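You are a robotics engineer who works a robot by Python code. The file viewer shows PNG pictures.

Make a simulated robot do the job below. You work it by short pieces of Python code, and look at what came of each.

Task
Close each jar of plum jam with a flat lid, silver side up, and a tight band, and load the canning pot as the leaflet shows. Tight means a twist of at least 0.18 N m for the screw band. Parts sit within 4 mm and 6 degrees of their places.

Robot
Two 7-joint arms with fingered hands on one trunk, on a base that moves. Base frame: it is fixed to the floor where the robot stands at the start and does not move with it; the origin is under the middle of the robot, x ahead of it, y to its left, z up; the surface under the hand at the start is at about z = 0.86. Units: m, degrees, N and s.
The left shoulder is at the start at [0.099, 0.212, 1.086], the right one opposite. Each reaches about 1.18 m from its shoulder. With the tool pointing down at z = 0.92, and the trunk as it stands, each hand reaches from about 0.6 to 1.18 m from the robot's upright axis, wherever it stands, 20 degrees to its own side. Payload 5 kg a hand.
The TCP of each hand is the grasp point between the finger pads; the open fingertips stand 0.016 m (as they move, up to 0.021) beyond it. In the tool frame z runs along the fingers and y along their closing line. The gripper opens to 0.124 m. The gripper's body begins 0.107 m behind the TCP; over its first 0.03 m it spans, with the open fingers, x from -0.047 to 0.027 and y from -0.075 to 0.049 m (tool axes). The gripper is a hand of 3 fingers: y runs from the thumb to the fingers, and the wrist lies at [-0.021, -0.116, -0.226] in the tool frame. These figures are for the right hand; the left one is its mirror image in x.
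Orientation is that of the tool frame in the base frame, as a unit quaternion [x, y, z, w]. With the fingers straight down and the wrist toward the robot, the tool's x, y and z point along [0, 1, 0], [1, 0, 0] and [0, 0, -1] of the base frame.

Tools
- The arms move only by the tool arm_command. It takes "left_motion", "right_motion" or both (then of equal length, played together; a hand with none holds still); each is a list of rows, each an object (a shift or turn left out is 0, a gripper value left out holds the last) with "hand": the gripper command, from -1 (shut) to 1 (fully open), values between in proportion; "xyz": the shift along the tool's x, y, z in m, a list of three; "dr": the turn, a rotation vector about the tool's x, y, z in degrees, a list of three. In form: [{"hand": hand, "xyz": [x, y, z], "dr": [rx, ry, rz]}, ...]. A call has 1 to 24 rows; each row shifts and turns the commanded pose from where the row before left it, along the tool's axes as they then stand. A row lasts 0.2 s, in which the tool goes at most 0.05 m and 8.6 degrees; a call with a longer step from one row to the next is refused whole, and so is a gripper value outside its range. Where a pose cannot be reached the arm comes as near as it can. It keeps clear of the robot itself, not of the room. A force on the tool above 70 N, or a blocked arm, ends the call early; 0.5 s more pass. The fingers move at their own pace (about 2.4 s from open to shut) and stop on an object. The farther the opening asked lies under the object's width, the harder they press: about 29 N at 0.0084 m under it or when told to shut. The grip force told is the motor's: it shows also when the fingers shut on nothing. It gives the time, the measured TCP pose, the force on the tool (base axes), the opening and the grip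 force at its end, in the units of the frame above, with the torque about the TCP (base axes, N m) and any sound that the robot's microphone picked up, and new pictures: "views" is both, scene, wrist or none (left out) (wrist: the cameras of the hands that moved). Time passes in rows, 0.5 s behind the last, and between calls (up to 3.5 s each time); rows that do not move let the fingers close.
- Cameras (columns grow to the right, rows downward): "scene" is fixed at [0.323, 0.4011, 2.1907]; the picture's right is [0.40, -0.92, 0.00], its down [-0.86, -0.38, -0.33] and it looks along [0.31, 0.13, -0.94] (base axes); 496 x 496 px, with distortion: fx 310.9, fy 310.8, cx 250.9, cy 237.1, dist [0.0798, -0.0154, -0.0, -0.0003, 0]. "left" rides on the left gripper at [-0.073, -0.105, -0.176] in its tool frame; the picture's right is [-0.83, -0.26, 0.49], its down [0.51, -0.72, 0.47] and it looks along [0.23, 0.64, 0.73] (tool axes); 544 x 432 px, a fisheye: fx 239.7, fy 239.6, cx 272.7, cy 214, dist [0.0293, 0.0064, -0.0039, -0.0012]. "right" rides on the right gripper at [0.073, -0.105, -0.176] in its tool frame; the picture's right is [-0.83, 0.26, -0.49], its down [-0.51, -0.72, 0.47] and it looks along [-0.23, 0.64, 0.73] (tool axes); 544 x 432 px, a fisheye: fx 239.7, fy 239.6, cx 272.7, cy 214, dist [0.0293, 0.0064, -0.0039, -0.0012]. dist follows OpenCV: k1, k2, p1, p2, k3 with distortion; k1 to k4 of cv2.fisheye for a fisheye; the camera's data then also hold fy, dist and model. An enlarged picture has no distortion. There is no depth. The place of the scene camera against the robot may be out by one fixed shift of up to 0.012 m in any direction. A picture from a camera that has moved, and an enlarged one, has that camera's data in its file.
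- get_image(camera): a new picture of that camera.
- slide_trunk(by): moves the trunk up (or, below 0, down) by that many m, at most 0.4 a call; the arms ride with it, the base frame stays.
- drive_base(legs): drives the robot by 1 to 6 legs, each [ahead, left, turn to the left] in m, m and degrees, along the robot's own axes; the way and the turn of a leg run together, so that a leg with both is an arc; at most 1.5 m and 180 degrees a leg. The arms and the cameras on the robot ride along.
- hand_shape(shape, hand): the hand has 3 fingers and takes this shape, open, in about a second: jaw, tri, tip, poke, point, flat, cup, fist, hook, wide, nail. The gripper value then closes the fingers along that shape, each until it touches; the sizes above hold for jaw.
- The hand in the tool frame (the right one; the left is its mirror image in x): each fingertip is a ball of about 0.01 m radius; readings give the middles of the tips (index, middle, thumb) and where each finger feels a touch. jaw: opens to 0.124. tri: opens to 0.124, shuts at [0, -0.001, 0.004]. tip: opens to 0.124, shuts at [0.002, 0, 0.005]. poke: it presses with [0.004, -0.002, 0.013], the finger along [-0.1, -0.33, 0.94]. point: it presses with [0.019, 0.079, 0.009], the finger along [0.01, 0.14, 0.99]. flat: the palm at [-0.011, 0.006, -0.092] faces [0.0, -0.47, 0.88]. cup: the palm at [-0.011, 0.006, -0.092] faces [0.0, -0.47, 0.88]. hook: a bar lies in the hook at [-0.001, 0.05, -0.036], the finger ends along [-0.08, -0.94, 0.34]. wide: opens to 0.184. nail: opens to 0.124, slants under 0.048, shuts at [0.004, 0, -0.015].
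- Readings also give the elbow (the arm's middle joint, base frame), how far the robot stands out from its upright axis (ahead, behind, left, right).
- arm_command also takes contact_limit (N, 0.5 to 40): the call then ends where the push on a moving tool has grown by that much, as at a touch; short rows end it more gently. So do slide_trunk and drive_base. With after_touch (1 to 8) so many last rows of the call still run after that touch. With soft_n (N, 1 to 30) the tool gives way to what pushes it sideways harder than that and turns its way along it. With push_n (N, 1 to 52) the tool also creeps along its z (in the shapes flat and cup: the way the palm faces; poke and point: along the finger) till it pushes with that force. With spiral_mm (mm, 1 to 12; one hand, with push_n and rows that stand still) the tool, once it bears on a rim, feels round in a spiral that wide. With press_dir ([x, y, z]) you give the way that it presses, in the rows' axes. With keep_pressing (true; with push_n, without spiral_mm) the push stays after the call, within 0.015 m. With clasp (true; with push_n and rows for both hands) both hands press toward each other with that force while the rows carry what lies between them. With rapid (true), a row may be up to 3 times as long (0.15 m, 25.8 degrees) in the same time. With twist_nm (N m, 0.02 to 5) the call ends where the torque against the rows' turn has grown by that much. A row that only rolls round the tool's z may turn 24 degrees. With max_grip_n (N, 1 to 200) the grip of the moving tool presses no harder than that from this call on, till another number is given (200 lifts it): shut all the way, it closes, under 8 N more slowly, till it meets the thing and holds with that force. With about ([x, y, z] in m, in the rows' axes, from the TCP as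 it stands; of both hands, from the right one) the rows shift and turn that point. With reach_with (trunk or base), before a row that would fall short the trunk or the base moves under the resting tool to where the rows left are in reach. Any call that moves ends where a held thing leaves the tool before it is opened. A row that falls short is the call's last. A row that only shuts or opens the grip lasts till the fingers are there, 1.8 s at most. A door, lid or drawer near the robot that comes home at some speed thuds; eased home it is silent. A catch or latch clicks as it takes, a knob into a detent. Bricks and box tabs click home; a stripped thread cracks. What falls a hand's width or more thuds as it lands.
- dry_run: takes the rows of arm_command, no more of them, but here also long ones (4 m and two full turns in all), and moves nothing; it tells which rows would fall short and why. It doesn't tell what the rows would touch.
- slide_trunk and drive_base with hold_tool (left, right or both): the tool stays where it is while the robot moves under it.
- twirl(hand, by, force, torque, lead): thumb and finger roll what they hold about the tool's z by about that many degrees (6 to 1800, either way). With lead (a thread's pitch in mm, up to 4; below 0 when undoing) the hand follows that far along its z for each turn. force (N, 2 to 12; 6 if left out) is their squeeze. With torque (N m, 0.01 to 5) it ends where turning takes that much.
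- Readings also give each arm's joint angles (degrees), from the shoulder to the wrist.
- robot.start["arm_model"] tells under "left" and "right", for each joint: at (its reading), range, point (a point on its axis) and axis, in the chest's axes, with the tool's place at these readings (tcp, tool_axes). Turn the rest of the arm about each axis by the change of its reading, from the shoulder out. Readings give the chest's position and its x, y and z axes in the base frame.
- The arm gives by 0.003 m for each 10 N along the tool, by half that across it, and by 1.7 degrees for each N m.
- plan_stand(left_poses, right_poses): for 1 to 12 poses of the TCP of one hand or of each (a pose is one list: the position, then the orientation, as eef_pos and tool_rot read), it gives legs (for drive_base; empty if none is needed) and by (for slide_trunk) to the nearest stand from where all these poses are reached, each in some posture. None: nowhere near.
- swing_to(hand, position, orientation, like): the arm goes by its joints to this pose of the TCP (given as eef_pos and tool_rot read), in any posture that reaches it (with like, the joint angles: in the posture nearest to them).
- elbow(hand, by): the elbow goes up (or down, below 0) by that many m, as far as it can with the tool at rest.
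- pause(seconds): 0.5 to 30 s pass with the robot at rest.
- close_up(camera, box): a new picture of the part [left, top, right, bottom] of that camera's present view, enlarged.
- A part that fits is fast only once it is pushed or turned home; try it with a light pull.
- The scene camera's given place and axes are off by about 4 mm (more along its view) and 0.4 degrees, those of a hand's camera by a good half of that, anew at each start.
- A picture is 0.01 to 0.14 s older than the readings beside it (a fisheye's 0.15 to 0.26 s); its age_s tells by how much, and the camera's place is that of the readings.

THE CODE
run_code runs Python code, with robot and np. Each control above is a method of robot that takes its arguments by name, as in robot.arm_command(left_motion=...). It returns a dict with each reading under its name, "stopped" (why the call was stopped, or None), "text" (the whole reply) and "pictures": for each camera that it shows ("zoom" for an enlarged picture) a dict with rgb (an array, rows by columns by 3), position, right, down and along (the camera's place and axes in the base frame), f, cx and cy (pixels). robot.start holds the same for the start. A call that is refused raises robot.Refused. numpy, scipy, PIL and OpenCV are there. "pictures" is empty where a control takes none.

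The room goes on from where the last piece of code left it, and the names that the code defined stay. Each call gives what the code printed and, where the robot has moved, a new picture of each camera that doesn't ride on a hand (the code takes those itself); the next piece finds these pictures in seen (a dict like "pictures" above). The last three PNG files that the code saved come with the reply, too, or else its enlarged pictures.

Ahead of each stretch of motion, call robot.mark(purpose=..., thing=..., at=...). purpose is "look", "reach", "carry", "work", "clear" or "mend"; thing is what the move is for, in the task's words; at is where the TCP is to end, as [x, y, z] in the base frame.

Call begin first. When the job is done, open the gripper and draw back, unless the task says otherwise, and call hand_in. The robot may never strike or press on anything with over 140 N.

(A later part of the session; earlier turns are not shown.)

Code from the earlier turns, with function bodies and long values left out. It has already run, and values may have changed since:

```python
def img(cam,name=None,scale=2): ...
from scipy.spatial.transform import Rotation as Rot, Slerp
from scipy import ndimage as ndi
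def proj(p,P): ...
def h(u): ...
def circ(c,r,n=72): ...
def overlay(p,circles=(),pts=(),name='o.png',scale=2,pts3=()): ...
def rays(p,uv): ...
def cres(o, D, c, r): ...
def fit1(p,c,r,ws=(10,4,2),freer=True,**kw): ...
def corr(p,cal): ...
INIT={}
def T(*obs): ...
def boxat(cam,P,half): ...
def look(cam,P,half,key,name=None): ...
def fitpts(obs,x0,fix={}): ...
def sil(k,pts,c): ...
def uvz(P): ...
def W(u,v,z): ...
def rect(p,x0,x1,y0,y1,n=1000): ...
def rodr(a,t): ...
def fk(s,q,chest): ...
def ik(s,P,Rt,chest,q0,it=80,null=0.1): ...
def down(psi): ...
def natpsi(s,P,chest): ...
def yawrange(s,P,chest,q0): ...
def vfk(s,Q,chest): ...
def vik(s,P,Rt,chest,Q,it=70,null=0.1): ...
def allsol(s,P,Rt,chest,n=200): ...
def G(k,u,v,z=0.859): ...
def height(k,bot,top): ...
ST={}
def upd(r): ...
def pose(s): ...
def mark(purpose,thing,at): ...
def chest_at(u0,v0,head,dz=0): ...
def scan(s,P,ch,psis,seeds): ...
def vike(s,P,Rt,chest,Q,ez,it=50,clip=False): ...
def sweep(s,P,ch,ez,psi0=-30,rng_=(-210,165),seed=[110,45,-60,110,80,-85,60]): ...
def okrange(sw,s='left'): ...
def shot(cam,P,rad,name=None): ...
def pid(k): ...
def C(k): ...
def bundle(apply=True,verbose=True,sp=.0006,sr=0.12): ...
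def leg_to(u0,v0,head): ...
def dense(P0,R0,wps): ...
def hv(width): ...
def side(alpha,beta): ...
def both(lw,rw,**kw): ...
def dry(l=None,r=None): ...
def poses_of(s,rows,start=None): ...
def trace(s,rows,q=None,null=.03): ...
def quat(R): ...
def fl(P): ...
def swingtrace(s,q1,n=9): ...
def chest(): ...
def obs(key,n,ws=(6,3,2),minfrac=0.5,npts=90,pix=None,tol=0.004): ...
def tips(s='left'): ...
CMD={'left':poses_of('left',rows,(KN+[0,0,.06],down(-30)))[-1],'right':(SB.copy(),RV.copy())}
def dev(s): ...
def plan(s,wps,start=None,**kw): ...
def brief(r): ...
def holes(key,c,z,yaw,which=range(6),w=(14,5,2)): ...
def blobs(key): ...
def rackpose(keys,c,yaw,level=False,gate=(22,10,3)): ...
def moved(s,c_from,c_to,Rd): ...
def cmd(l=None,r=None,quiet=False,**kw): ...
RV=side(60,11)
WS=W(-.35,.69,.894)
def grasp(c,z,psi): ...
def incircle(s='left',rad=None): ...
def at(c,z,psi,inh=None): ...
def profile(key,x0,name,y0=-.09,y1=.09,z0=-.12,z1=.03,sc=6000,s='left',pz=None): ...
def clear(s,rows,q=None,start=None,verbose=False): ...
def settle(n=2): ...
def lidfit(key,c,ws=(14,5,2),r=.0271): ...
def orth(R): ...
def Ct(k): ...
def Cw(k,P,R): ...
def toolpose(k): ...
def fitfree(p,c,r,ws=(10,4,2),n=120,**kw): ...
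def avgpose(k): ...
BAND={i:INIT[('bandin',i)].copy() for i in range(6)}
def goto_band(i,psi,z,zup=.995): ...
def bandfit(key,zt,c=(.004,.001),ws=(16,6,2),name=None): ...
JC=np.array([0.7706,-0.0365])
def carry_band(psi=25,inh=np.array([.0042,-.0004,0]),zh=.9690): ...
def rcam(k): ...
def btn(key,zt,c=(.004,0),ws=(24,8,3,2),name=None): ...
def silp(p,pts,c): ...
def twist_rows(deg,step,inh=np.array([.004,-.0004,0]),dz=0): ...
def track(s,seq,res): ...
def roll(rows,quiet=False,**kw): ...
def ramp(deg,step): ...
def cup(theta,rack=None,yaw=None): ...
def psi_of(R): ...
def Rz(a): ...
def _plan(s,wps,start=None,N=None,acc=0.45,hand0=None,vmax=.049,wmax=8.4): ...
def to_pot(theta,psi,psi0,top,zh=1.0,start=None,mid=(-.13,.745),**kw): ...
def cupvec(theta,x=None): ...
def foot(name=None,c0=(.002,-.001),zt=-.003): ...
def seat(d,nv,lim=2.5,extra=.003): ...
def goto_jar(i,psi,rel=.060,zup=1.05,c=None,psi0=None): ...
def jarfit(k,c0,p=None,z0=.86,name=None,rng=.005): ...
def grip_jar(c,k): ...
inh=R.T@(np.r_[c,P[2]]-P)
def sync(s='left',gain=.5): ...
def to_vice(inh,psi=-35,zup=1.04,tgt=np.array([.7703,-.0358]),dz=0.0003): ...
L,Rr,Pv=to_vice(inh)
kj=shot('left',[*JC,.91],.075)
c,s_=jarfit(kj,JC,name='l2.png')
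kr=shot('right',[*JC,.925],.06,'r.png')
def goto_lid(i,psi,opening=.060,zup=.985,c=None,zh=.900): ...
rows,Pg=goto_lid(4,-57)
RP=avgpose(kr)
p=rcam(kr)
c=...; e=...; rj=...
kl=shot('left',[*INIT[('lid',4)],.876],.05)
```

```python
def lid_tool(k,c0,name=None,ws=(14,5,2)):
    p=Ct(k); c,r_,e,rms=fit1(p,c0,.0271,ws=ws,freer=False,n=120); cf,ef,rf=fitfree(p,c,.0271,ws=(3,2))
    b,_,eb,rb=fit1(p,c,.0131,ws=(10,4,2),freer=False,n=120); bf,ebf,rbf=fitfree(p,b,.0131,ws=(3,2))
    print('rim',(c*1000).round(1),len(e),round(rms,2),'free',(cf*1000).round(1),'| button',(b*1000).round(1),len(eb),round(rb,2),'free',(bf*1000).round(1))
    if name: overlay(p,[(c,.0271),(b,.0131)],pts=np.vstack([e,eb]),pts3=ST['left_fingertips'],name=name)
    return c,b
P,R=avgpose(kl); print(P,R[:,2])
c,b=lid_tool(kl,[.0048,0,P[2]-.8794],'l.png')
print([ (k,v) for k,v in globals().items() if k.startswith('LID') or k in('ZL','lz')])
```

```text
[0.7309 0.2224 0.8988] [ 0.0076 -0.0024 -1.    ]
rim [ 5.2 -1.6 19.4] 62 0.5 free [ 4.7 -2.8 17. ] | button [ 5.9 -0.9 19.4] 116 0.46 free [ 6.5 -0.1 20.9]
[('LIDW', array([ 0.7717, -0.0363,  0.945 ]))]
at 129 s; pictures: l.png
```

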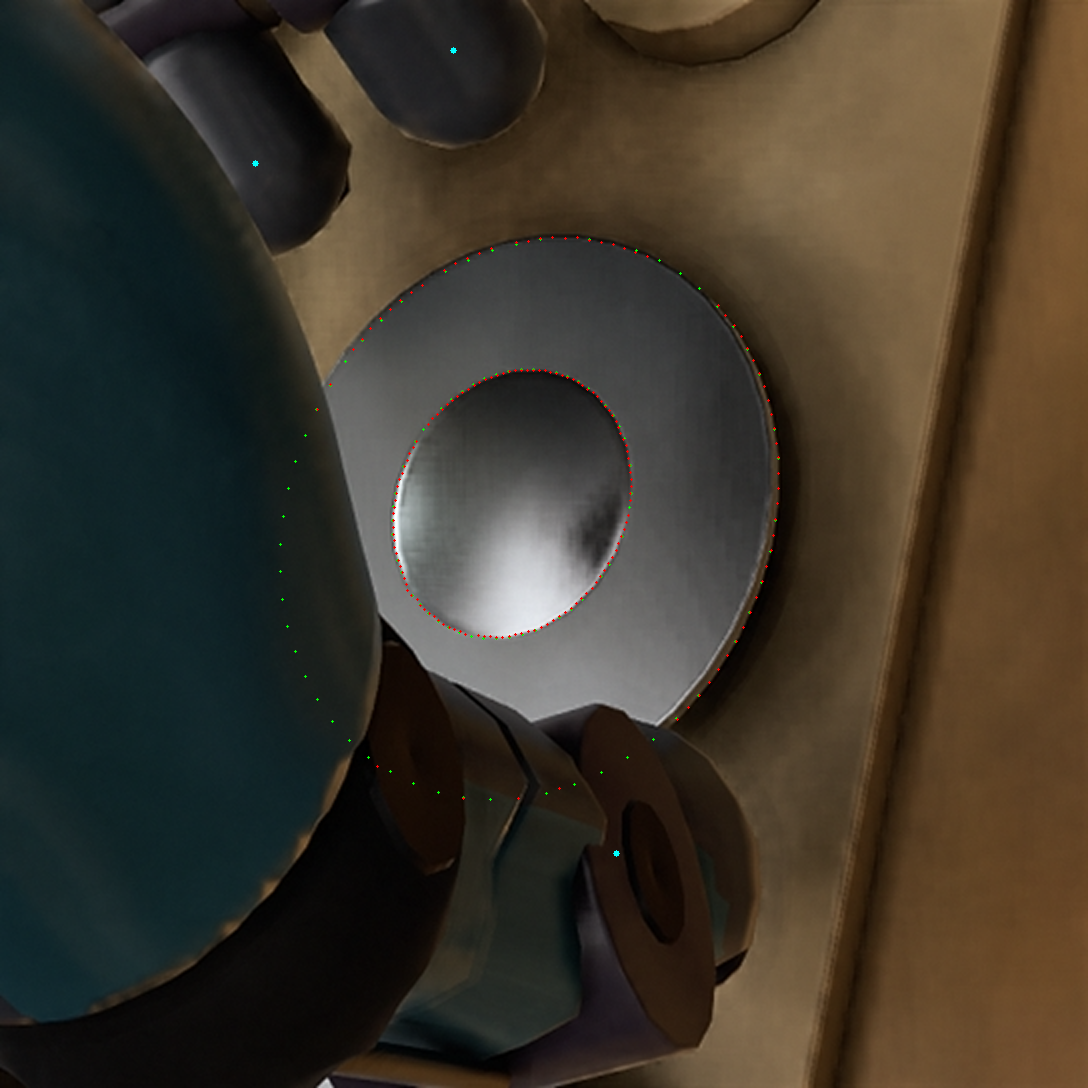

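```python
def pinch_lid(c,w=.049):
    d=np.array(c)-[.004,.0003,.0046]; P0,R0=CMD['left']
    rows=plan('left',[(P0+R0@d,R0,{'v':.006})])
    return cmd(rows+[{'hand':hv(w)}]+settle(1),contact_limit=2.5)
sync('left',.6)
r=pinch_lid([.0054,-.0012,.0194])
kl=shot('left',pose('left')[0],.05); c,b=lid_tool(kl,[.004,0,.0046],'l.png'); print(ST['left_fingertips'])
kr=shot('right',[*INIT[('lid',4)],.88],.06,'r.png')
```

```text
dev left [-0.4  0.8  0.1] [-0.15 -0.13 -0.07]
t 131.2 stopped: None
  l uvz [-0.0957  0.7586  0.8846] psi -57.2 F [-0.5, -0.8, 0.8] T [0.01, 0.02, 0.03] w 0.0469 g 1.8 q [ 118   70 -108  124   73  -39   12] elb [0.38 0.5  1.22]
  r uvz [-0.351   0.6878  0.896 ] psi -30.3 F [0.3, -0.6, 0.5] T [-0.09, 0.02, -0.02] w 0.0481 g 29.1 q [-60 134  34 131 131  67  32] elb [-0.81  0.45  1.22]
   left_mean force : [0.22, 0.0, 0.32]
   left_touch : [[-0.0048, 0.0247, 0.0044], [0.0118, 0.0257, 0.0046], [-0.0007, -0.0264, 0.0049]]
   right_mean force : [0.31, 0.15, 0.89]
   right_touch : [[0.0079, 0.0264, 0.0023], [-0.0166, 0.0278, 0.0045], [-0.0004, -0.031, 0.0019]]
   left joints allow a turn about the tool's z of : [190.0, -140.0]
rim [ 3.8 -1.   4.6] 47 0.44 free [ 3.1 -2.1  2.2] | button [4.5 0.  4.6] 105 0.38 free [4.8 0.6 5.6]
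[[-0.009, 0.0329, 0.0048], [0.0149, 0.034, 0.0049], [0.0001, -0.035, 0.0035]]
at 131 s; pictures: scene, l.png, r.png
```

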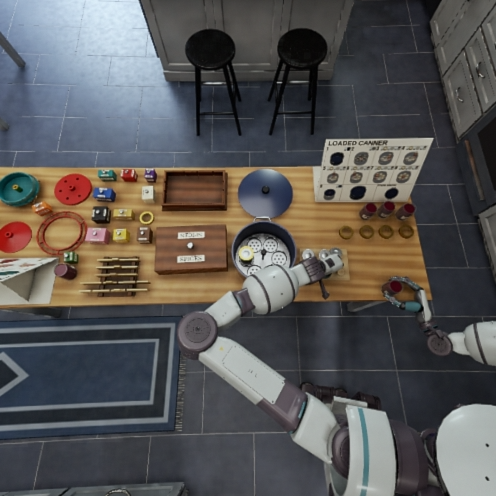

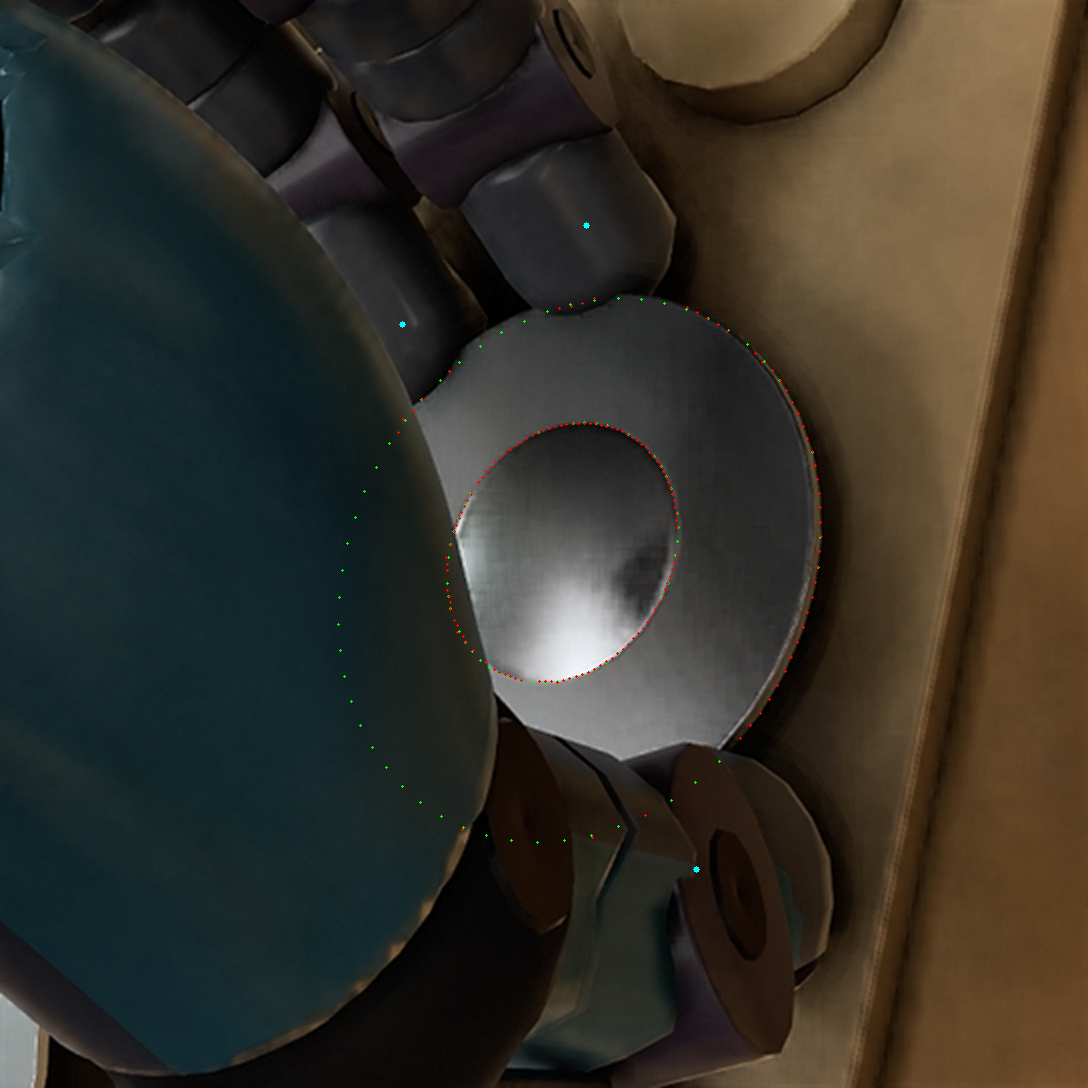

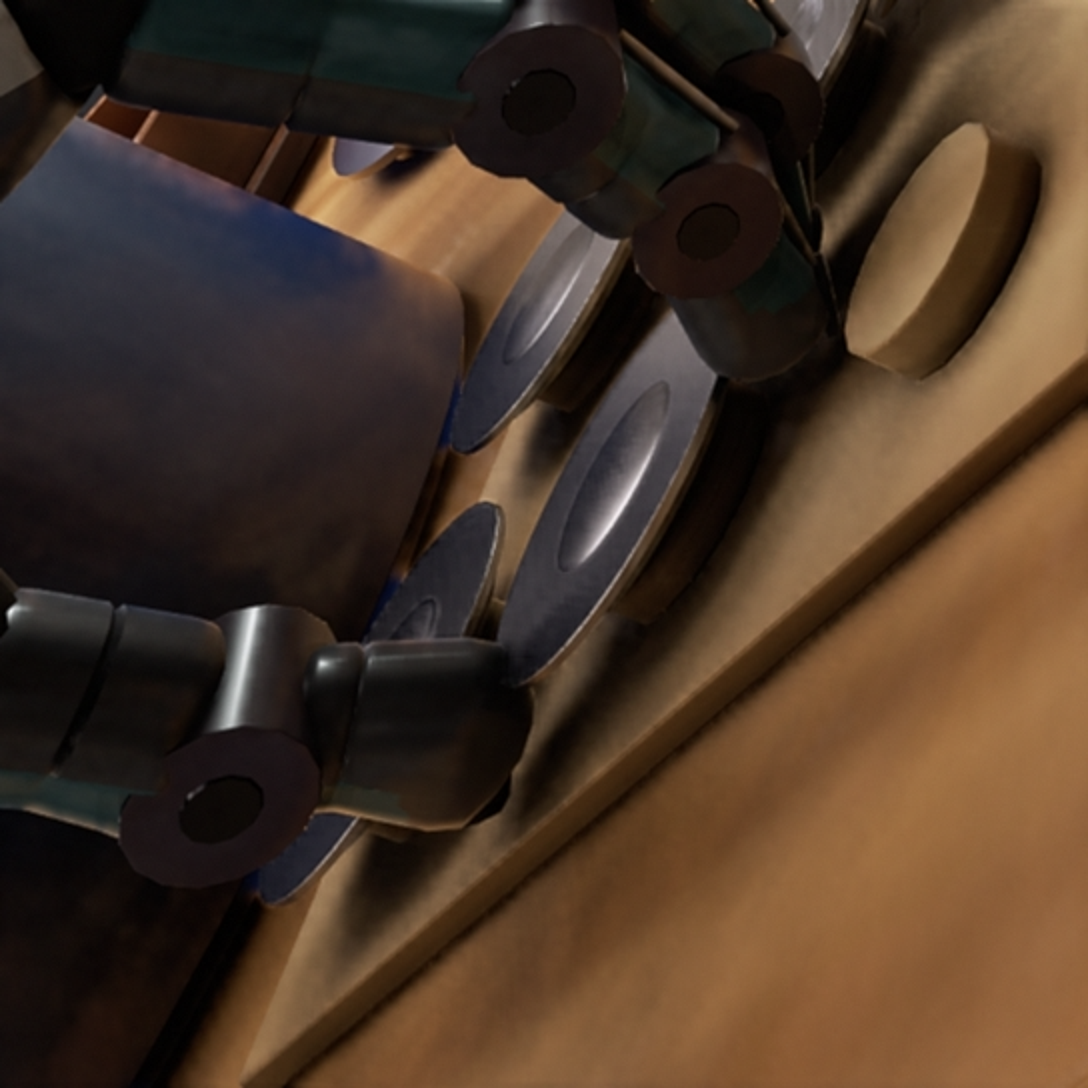

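```python
def rimfit(name=None,c0=None):
    k=shot('right',[*JC,.935],.042); p=rcam(k); im=ndi.gaussian_filter(p['rgb'].astype(float),(1,1,0))
    # jam top: bright patch
    q=proj(p,[[*JC,.9315]])[0]; gmask=ndi.gaussian_filter(p['rgb'].astype(float)[...,2]-.45*p['rgb'].astype(float)[...,0],2.0)
    if name: overlay(p,[(np.r_[JC if c0 is None else c0,.9445],.027)],name=name)
    return k
kr=rimfit('r.png',c0=[.7693,-.0385])
ks=shot('scene',[*JC,.92],.07,'s.png')
print(rcam(kr)['position'],uvz(rcam(kr)['position']))
```

```text
[ 0.6515 -0.1829  1.0004] [-0.4348  0.5185  1.0004]
at 131 s; pictures: r.png, s.png
```

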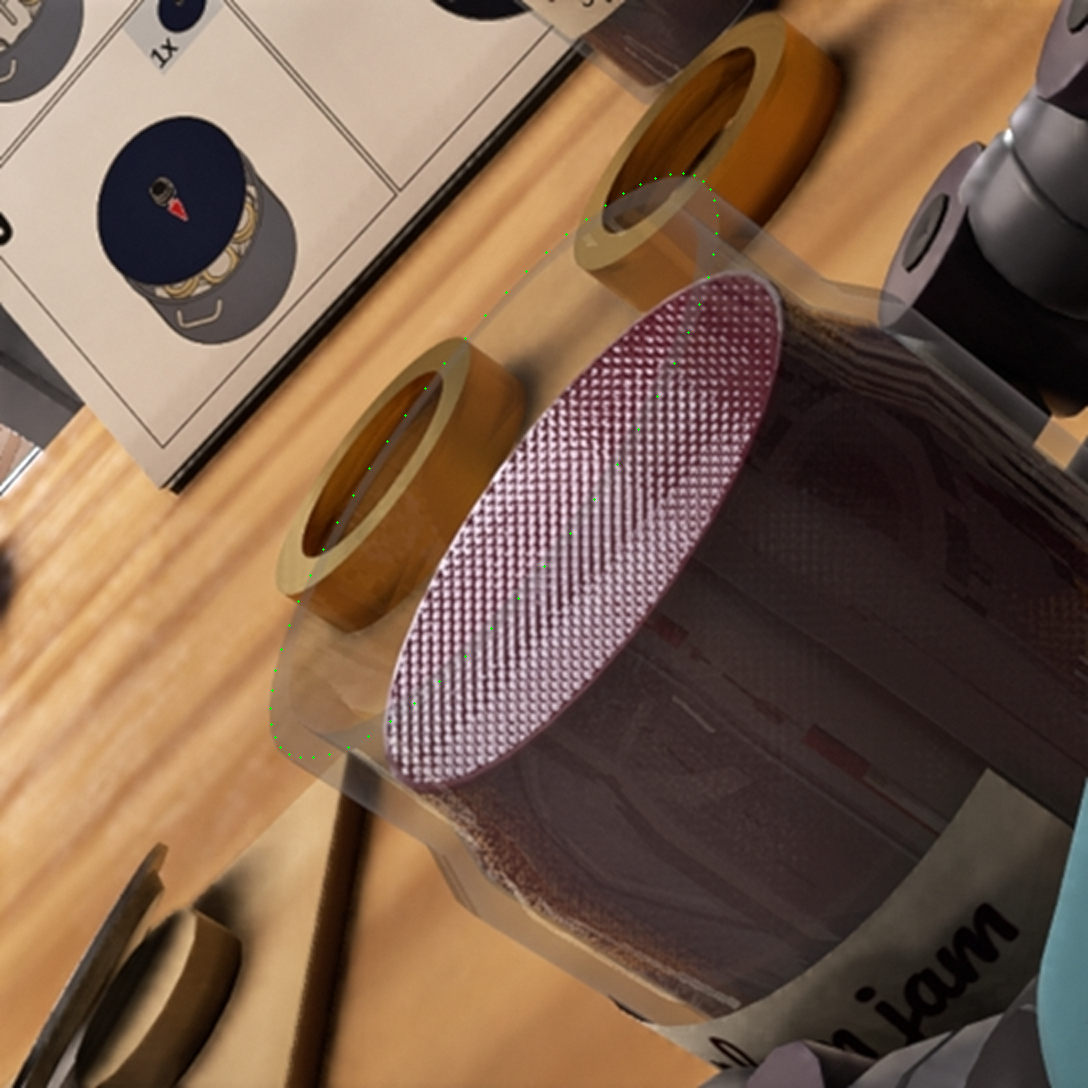

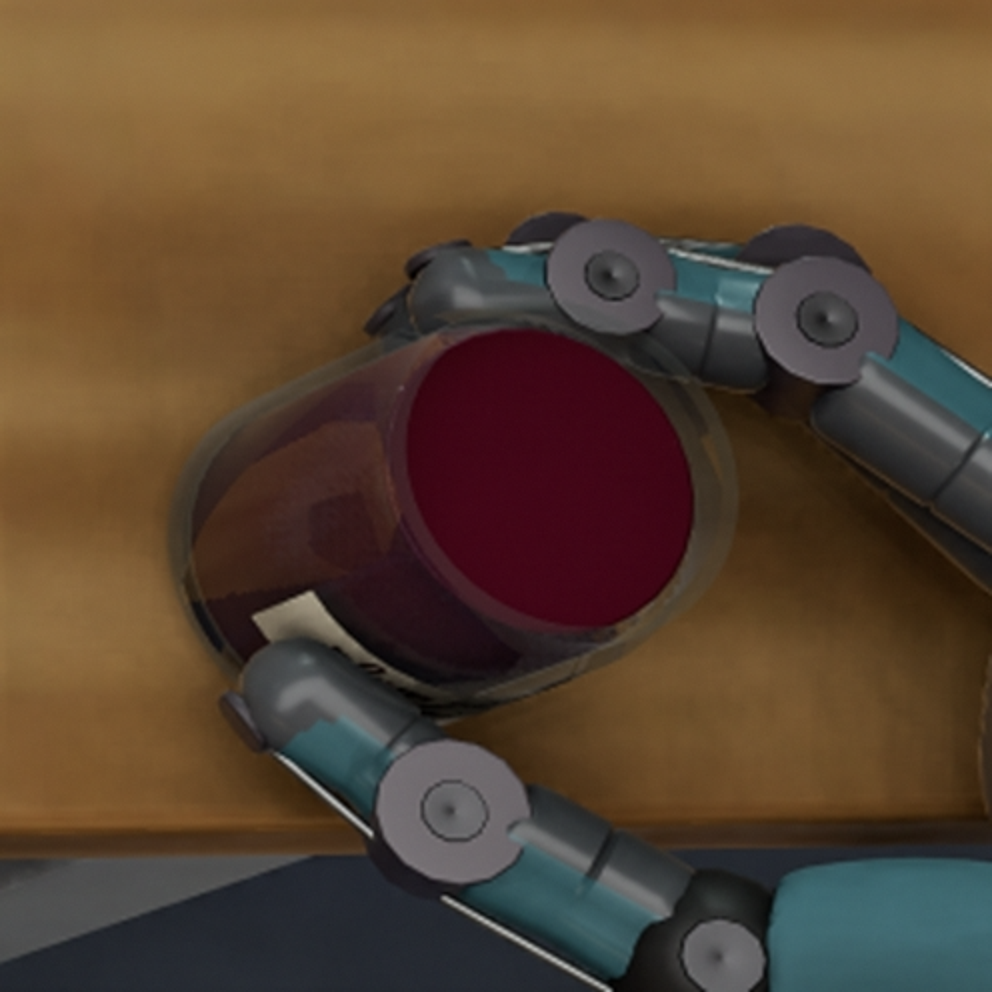

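```python
J=np.array([.7693,-.0385])
def carry_lid(J,inh,psi=-35,zh=.9605):
    P0,R0=CMD['left']; Rh=down(psi); Ph=np.r_[J,zh]-Rh@np.r_[inh[:2],0]
    return plan('left',[(P0+[0,0,.012],R0,{'v':.008}),(np.r_[P0[:2],.975],R0,{'r':.06,'v':.035}),(Ph+[0,0,.028],Rh,{'r':.025}),(Ph,Rh,{'v':.02})],acc=.35)+settle(),Ph
sync('left',.5)
rows,Ph=carry_lid(J,np.array([.004,-.0005])); clear('left',rows)
for (P,R),r_ in zip(poses_of('left',rows,CMD['left']),rows): print(uvz(P).round(3),round(psi_of(R)),end=' | ')
mark('carry','flat lid onto the jar, silver side up',Ph-[0,0,.01])
r=cmd(rows)
kl=shot('left',pose('left')[0]+[0,0,-.02],.06); c,b=lid_tool(kl,[.004,0,.0046],'l.png')
kr=shot('right',[*JC,.945],.042); p=rcam(kr); P,R=avgpose(kl); cw=P+R@((c+b)/2); print('lid by left',cw)
cr,e,rms=fitfree(p,cw,.0271,ws=(10,4,2)); print('lid by right',cr,len(e),rms); overlay(p,[(np.r_[J,.9445],.027),(cr,.0271)],pts=e,name='r.png')
```

```text
14 rows: pot clearance 0.071, joint margin 11, err 0.000, end q [113  36 -92 130  49 -77  74] elb [0.17 0.68 1.2 ]
[-0.095  0.758  0.892] -57 | [-0.095  0.758  0.901] -57 | [-0.095  0.758  0.924] -57 | [-0.101  0.757  0.956] -57 | [-0.13   0.748  0.975] -54 | [-0.174  0.736  0.979] -50 | [-0.219  0.723  0.981] -47 | [-0.265  0.709  0.984] -43 | [-0.309  0.697  0.986] -39 | [-0.341  0.687  0.986] -36 | [-0.354  0.684  0.972] -35 | [-0.355  0.683  0.961] -35 | [-0.355  0.683  0.961] -35 | [-0.355  0.683  0.961] -35 |  dev left [ 2.4 -0.2 -1.2] [0.09 0.33 0.24]
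t 134.1 stopped: None
  l uvz [-0.3528  0.6832  0.9593] psi -34.8 F [-1.4, 0.0, -0.5] T [-0.02, -0.01, -0.03] w 0.0471 g 1.0 q [ 121   35 -100  130   50  -72   78] elb [0.16 0.68 1.25]
  r uvz [-0.3511  0.6877  0.896 ] psi -30.3 F [1.2, -0.1, 2.1] T [-0.07, 0.03, 0.0] w 0.0481 g 29.1 q [-60 134  34 131 131  67  32] elb [-0.81  0.45  1.22]
   left_mean force : [0.17, -0.14, -0.2]
   left_touch : [[-0.0054, 0.0244, 0.0042], [0.0119, 0.0265, 0.0052], [-0.0002, -0.0268, 0.005]]
   right_mean force : [0.57, 0.11, 1.73]
   right_touch : [[0.0077, 0.0271, 0.0026], [-0.0158, 0.0261, 0.0036], [0.0002, -0.0304, 0.0018]]
   left joints allow a turn about the tool's z of : [240.0, -100.0]
rim [ 4.  -1.1  4.6] 46 0.38 free [ 4.3 -0.3  6.1] | button [ 4.2 -0.9  4.6] 90 0.36 free [4.7 0.1 6.2]
lid by left [ 0.7682 -0.0371  0.955 ]
lid by right [ 0.7636 -0.0422  0.9569] 79 0.6162272920990087
at 134 s; pictures: scene, l.png, r.png
```

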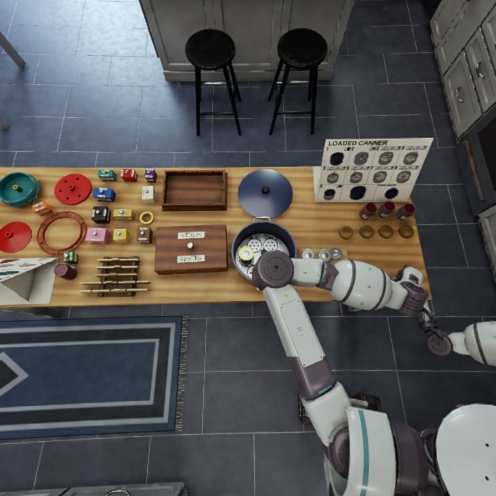

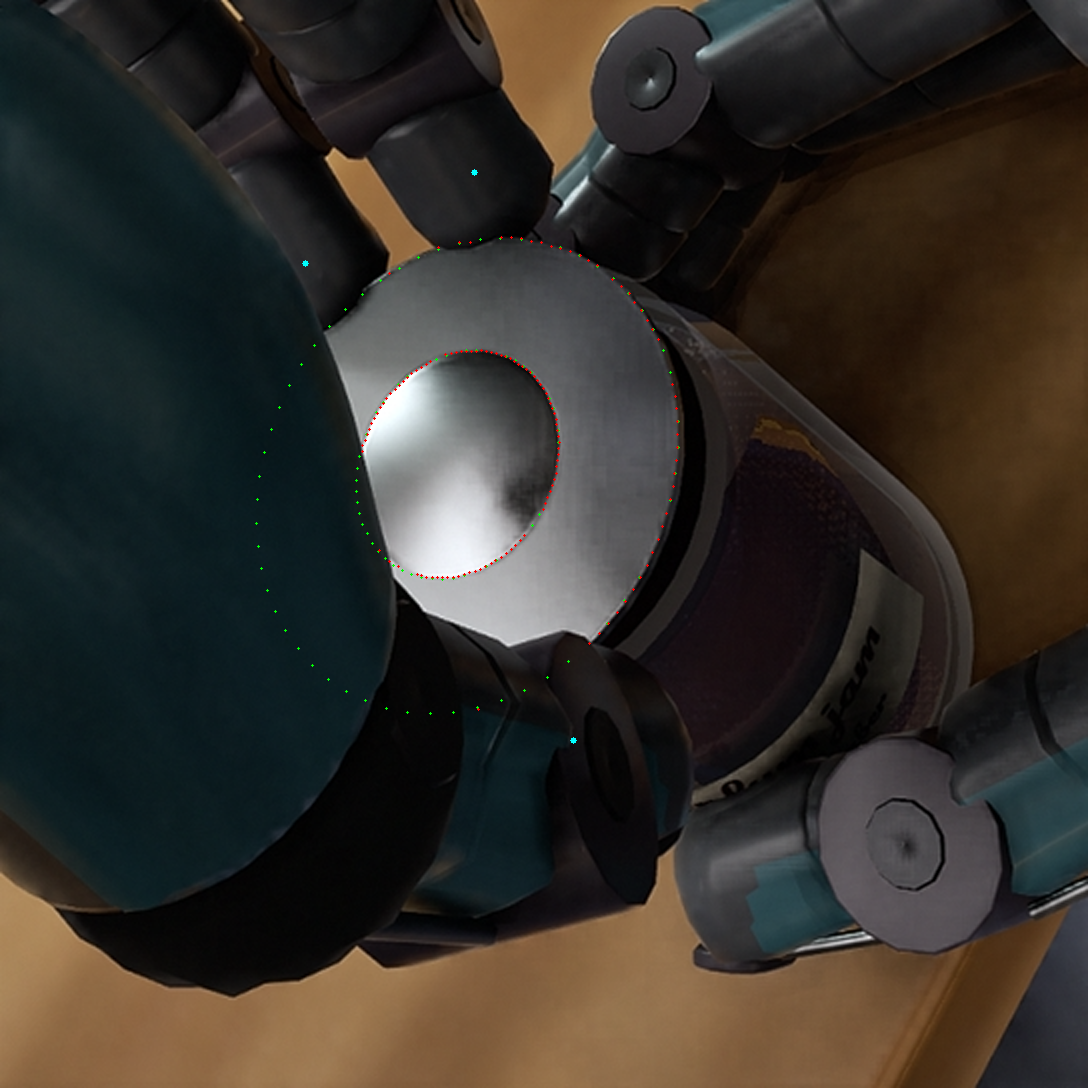

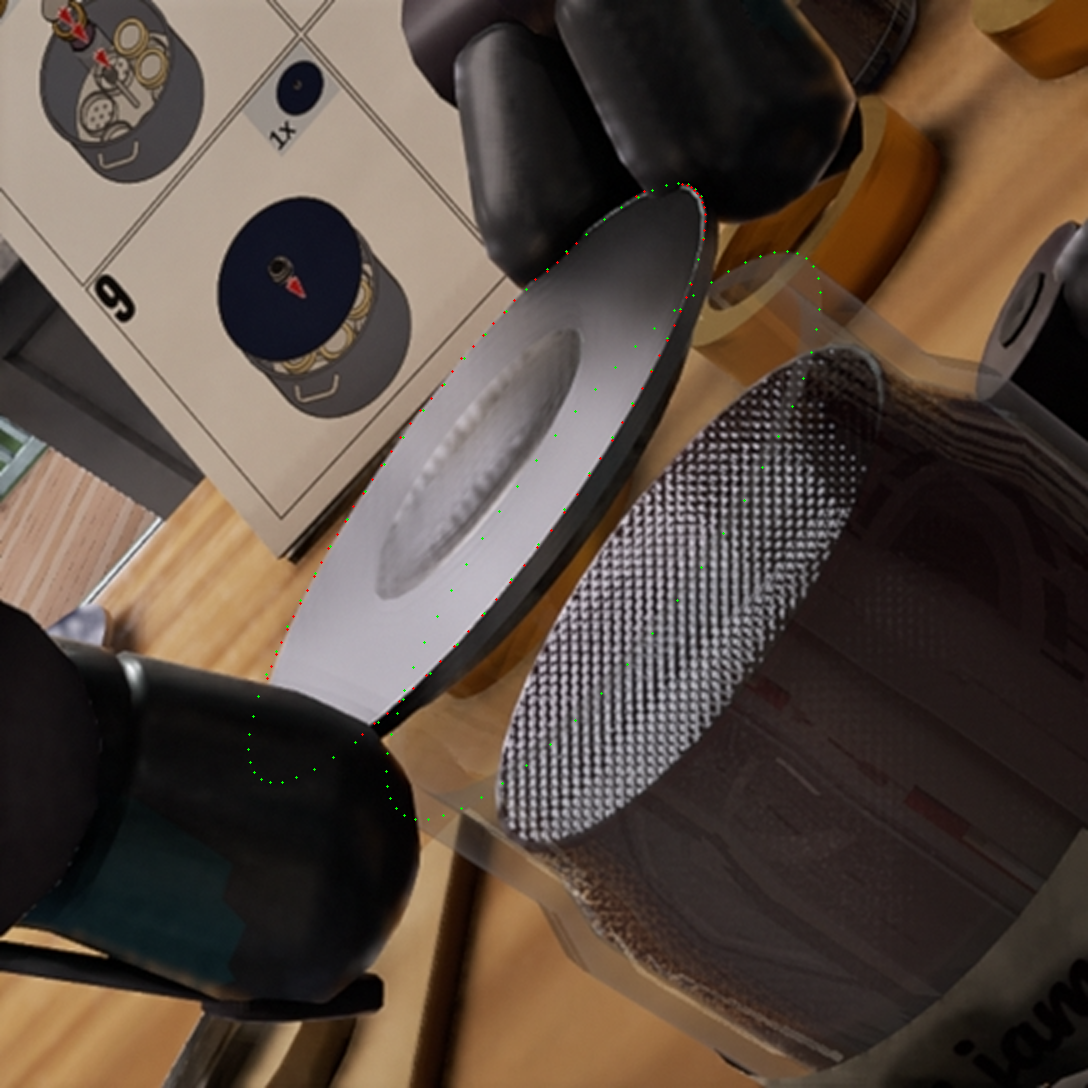

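```python
p=Cw(kl,P,R); cj,s_=jarfit(kl,J,p=p,name='l.png',rng=.003); print(cj,s_,'offset',(cj-cw[:2])*1000)
o=rcam(kr)['position']; cr2=o+(cr-o)*(cw[2]-o[2])/(cr[2]-o[2]); print((J-cr2[:2])*1000,(J-cw[:2])*1000)
```

```text
[ 0.7687 -0.0391] 2.2092587395596723 offset [ 0.5196 -2.008 ]
[ 0.7996 -2.489 ] [ 1.1196 -1.408 ]
at 134 s; pictures: l.png
```

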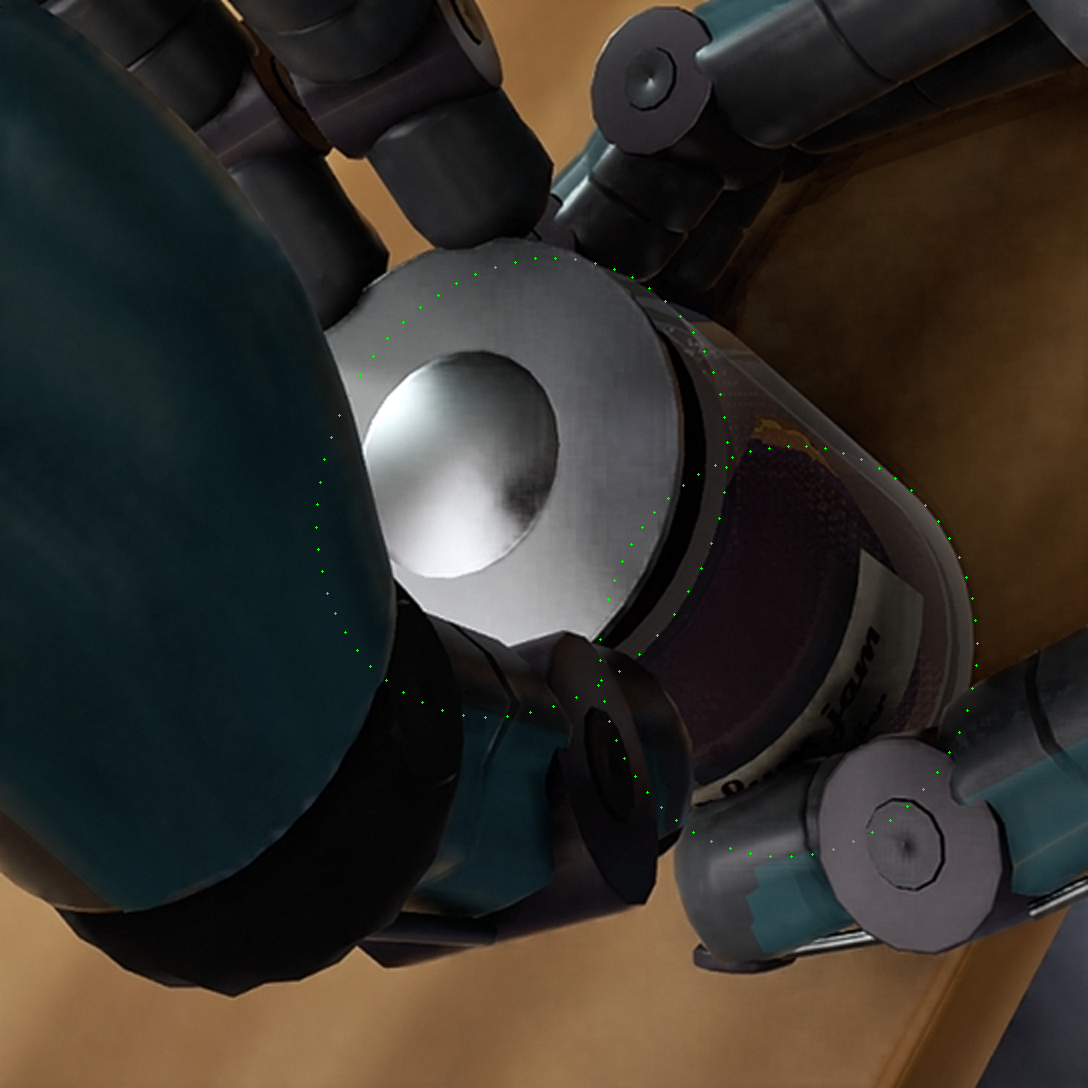

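```python
def set_lid(off,dz):
    P0,R0=CMD['left']; rows=plan('left',[(P0+[off[0],off[1],dz*.3],R0,{'v':.004}),(P0+[off[0],off[1],dz],R0,{'v':.0035})])
    return cmd(rows+settle(1),contact_limit=2.0)
def lidcheck(J,name='r.png'):
    kr=shot('right',[*J,.942],.042); p=rcam(kr)
    c,r_,e,rms=fit1(p,[*J,.9463],.0271,ws=(10,4,2),freer=False,n=120); cr,e2,rms2=fitfree(p,c,.0271,ws=(3,2)); print('lid at z .9463',c,len(e),round(rms,2),'free',cr)
    overlay(p,[(np.r_[J,.9463],.0271)],pts=e,name=name); return c
r=set_lid([.0008,-.002],-.0088)
c=lidcheck(J)
```

```text
dev left [ 0.8  0.1 -0.8] [0.2  0.3  0.24]
t 135.1 stopped: None
  l uvz [-0.3566  0.6834  0.9509] psi -34.8 F [-1.5, -0.8, 2.2] T [0.0, 0.01, 0.03] w 0.0471 g 0.3 q [ 120   35 -100  130   49  -72   79] elb [0.16 0.68 1.24]
  r uvz [-0.351   0.6878  0.896 ] psi -30.3 F [0.5, -0.2, 0.4] T [-0.08, 0.02, 0.01] w 0.048 g 29.0 q [-60 134  34 131 131  67  32] elb [-0.81  0.45  1.22]
   left_touch : [[-0.0053, 0.0256, 0.0048], [0.013, 0.0253, 0.0051], [0.0008, -0.0264, 0.0049]]
   right_touch : [[0.0075, 0.0272, 0.002], [-0.0158, 0.0267, 0.0035], [0.0001, -0.0306, 0.0016]]
   left joints allow a turn about the tool's z of : [240.0, -100.0]
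lid at z .9463 [ 0.7699 -0.0399  0.9463] 53 0.5 free [ 0.7656 -0.0443  0.9484]
at 135 s; pictures: scene, r.png
```

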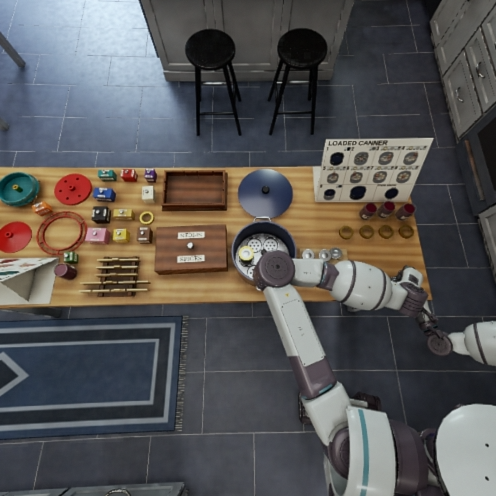

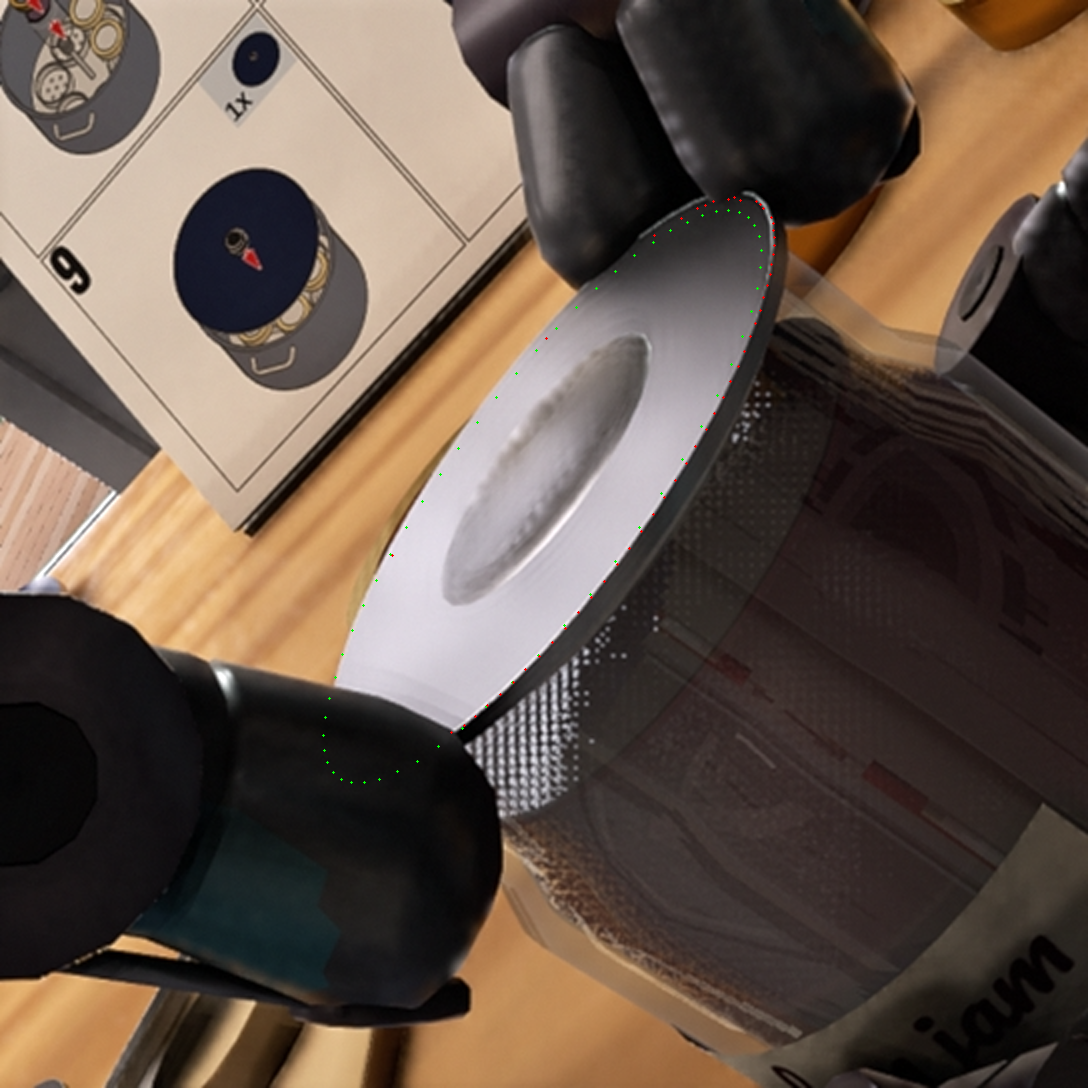

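```python
mark('clear','flat lid on the jar',CMD['left'][0])
r=cmd([{'hand':hv(.068)}])
c=lidcheck(J)
kl=shot('left',pose('left')[0]+[0,0,-.02],.06); c,b=lid_tool(kl,[.004,0,.0046],'l.png')
```

```text
dev left [ 1.6  0.1 -0.6] [0.06 0.22 0.24]
t 136.5 stopped: None
  l uvz [-0.3558  0.6834  0.9511] psi -34.8 F [-0.3, 0.3, 0.5] T [-0.02, 0.0, -0.02] w 0.0654 g 0.0 q [ 120   35 -100  130   49  -72   79] elb [0.16 0.68 1.24]
  r uvz [-0.351   0.6877  0.896 ] psi -30.3 F [0.3, -0.6, 0.3] T [-0.12, 0.0, 0.0] w 0.048 g 29.0 q [-60 134  34 131 131  67  32] elb [-0.81  0.45  1.22]
   left_mean force : [-0.07, -0.07, 0.43]
   right_mean force : [0.22, 0.37, 0.69]
   right_touch : [[0.0073, 0.027, 0.0018], [-0.0167, 0.0273, 0.004], [0.0004, -0.0312, 0.0016]]
   left joints allow a turn about the tool's z of : [240.0, -100.0]
lid at z .9463 [ 0.7687 -0.0407  0.9463] 90 0.44 free [ 0.7681 -0.0414  0.9466]
rim [ 4.9 -0.7  4.6] 63 0.5 free [ 4.4 -1.8  2.6] | button [ 5.3 -0.6  4.6] 97 0.33 free [ 5.5 -0.3  5.2]
at 137 s; pictures: scene, r.png, l.png
```

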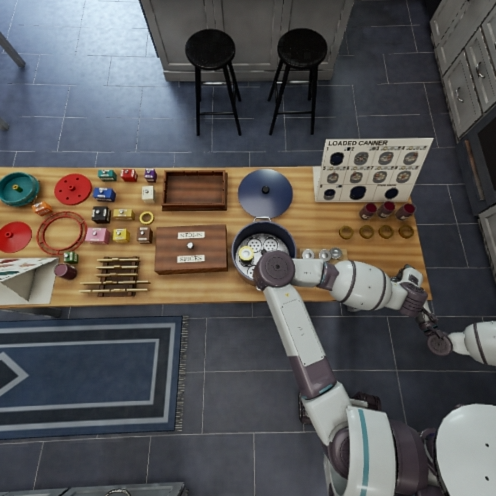

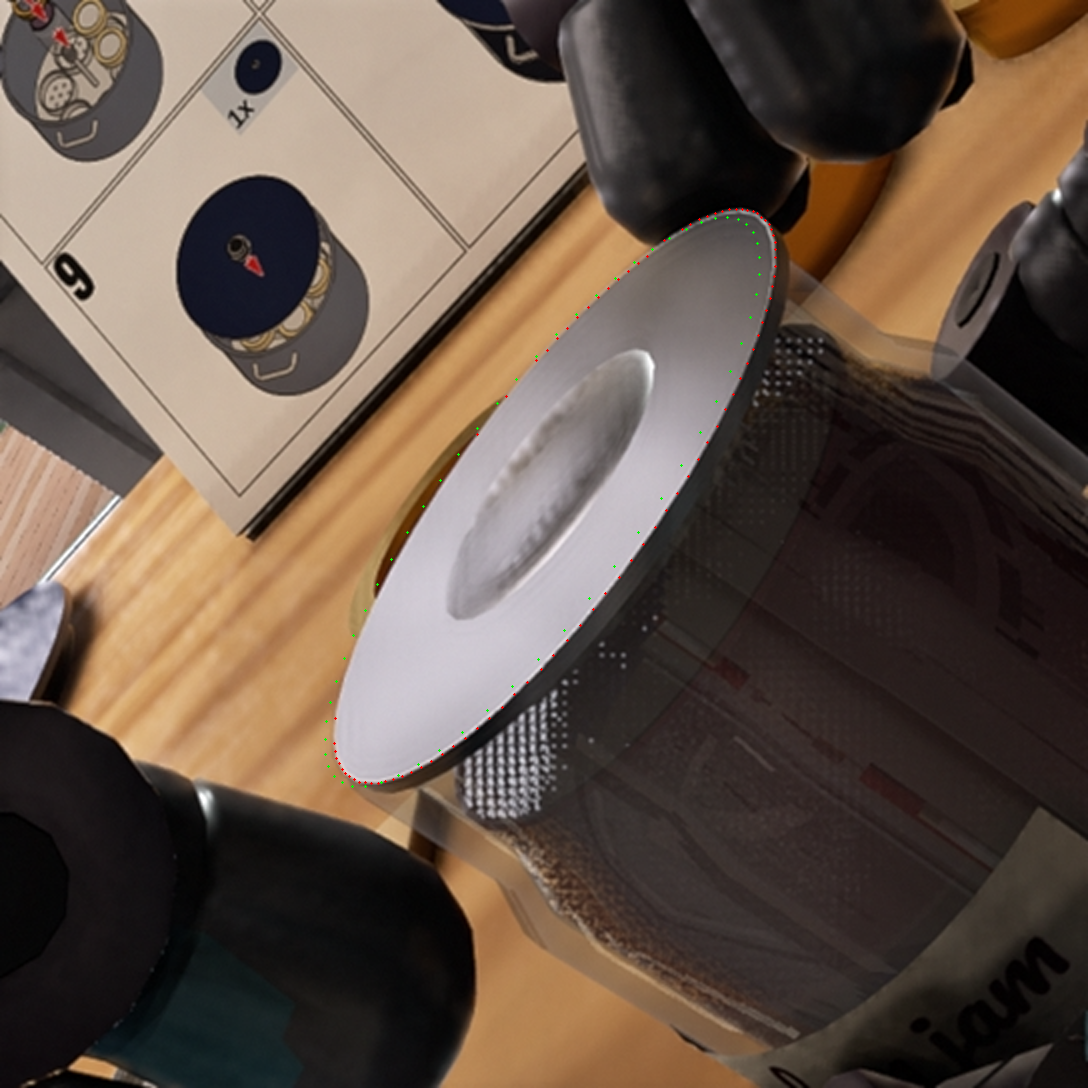

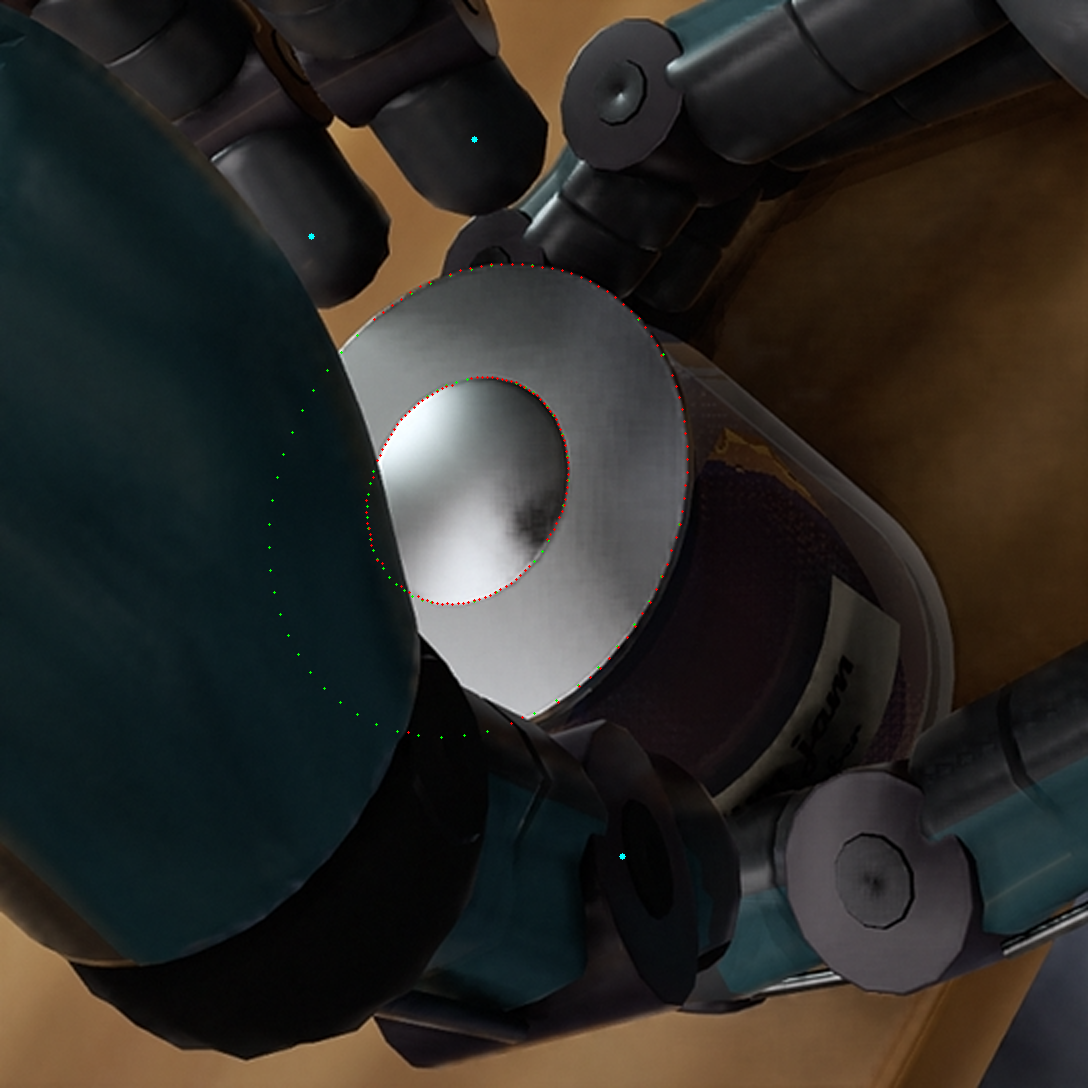

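```python
def goto_band(i,psi,z=.8900,zup=.995,c=None):
    P0,R0=CMD['left']; Pg,Rg=at(BAND[i] if c is None else c,z,psi)
    return plan('left',[(np.r_[P0[:2],zup],R0,{'r':.022}),(np.r_[Pg[:2],zup-.01],Rg,{'r':.07,'hand':hv(.074)}),(Pg,Rg,{'v':.03})]),Pg
sync('left',.5)
rows,Pg=goto_band(1,15); clear('left',rows)
for (P,R),r_ in zip(poses_of('left',rows,CMD['left']),rows): print(uvz(P).round(3),round(psi_of(R)),end=' | ')
mark('reach','screw band',Pg-[0,0,.012])
r=cmd(rows+settle())
kl=shot('left',[*BAND[1],.872],.055); P,R=avgpose(kl); zt=P[2]-.874; cc,c2=bandfit(kl,zt,c=(.004,.002),ws=(20,8,2),name='l.png')
cf,e,rms=fitfree(Ct(kl),cc,.022,ws=(3,2)); print(cf*1000)
```

```text
11 rows: pot clearance 0.089, joint margin 14, err 0.000, end q [112  39 -96 102  46 -82  94] elb [0.19 0.67 1.19]
[-0.357  0.683  0.968] -35 | [-0.347  0.7    0.994] -32 | [-0.324  0.741  0.993] -24 | [-0.3    0.783  0.991] -16 | [-0.277  0.825  0.989] -7 | [-0.253  0.866  0.988] 1 | [-0.23   0.907  0.981] 9 | [-0.217  0.93   0.961] 13 | [-0.212  0.939  0.933] 15 | [-0.212  0.94   0.904] 15 | [-0.212  0.94   0.89 ] 15 |  dev left [-0.5 -0.5 -2. ] [0.16 0.01 0.03]
t 139.2 stopped: None
  l uvz [-0.212   0.9394  0.888 ] psi 15.0 F [-0.7, 0.3, 0.1] T [0.02, -0.02, 0.04] w 0.0742 g 0.0 q [ 116   38 -103  102   48  -79   97] elb [0.18 0.67 1.22]
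  r uvz [-0.3509  0.6878  0.8957] psi -30.3 F [1.0, -0.9, 0.2] T [-0.07, -0.01, -0.01] w 0.0481 g 28.9 q [-60 134  34 131 131  67  32] elb [-0.81  0.45  1.21]
   left_mean force : [0.31, 0.04, 0.33]
   right_mean force : [0.13, 0.29, 0.95]
   right_touch : [[0.0082, 0.0262, 0.0024], [-0.0149, 0.0276, 0.0037], [0.001, -0.0316, 0.0025]]
   left joints allow a turn about the tool's z of : [240.0, -100.0]
l_100 band inner [ 2.6  2.7 13.6] 94 0.3 outer [ 2.9  2.7 13.6] 72 0.47
[ 2.6832  2.862  13.8982]
at 139 s; pictures: scene, l.png
```

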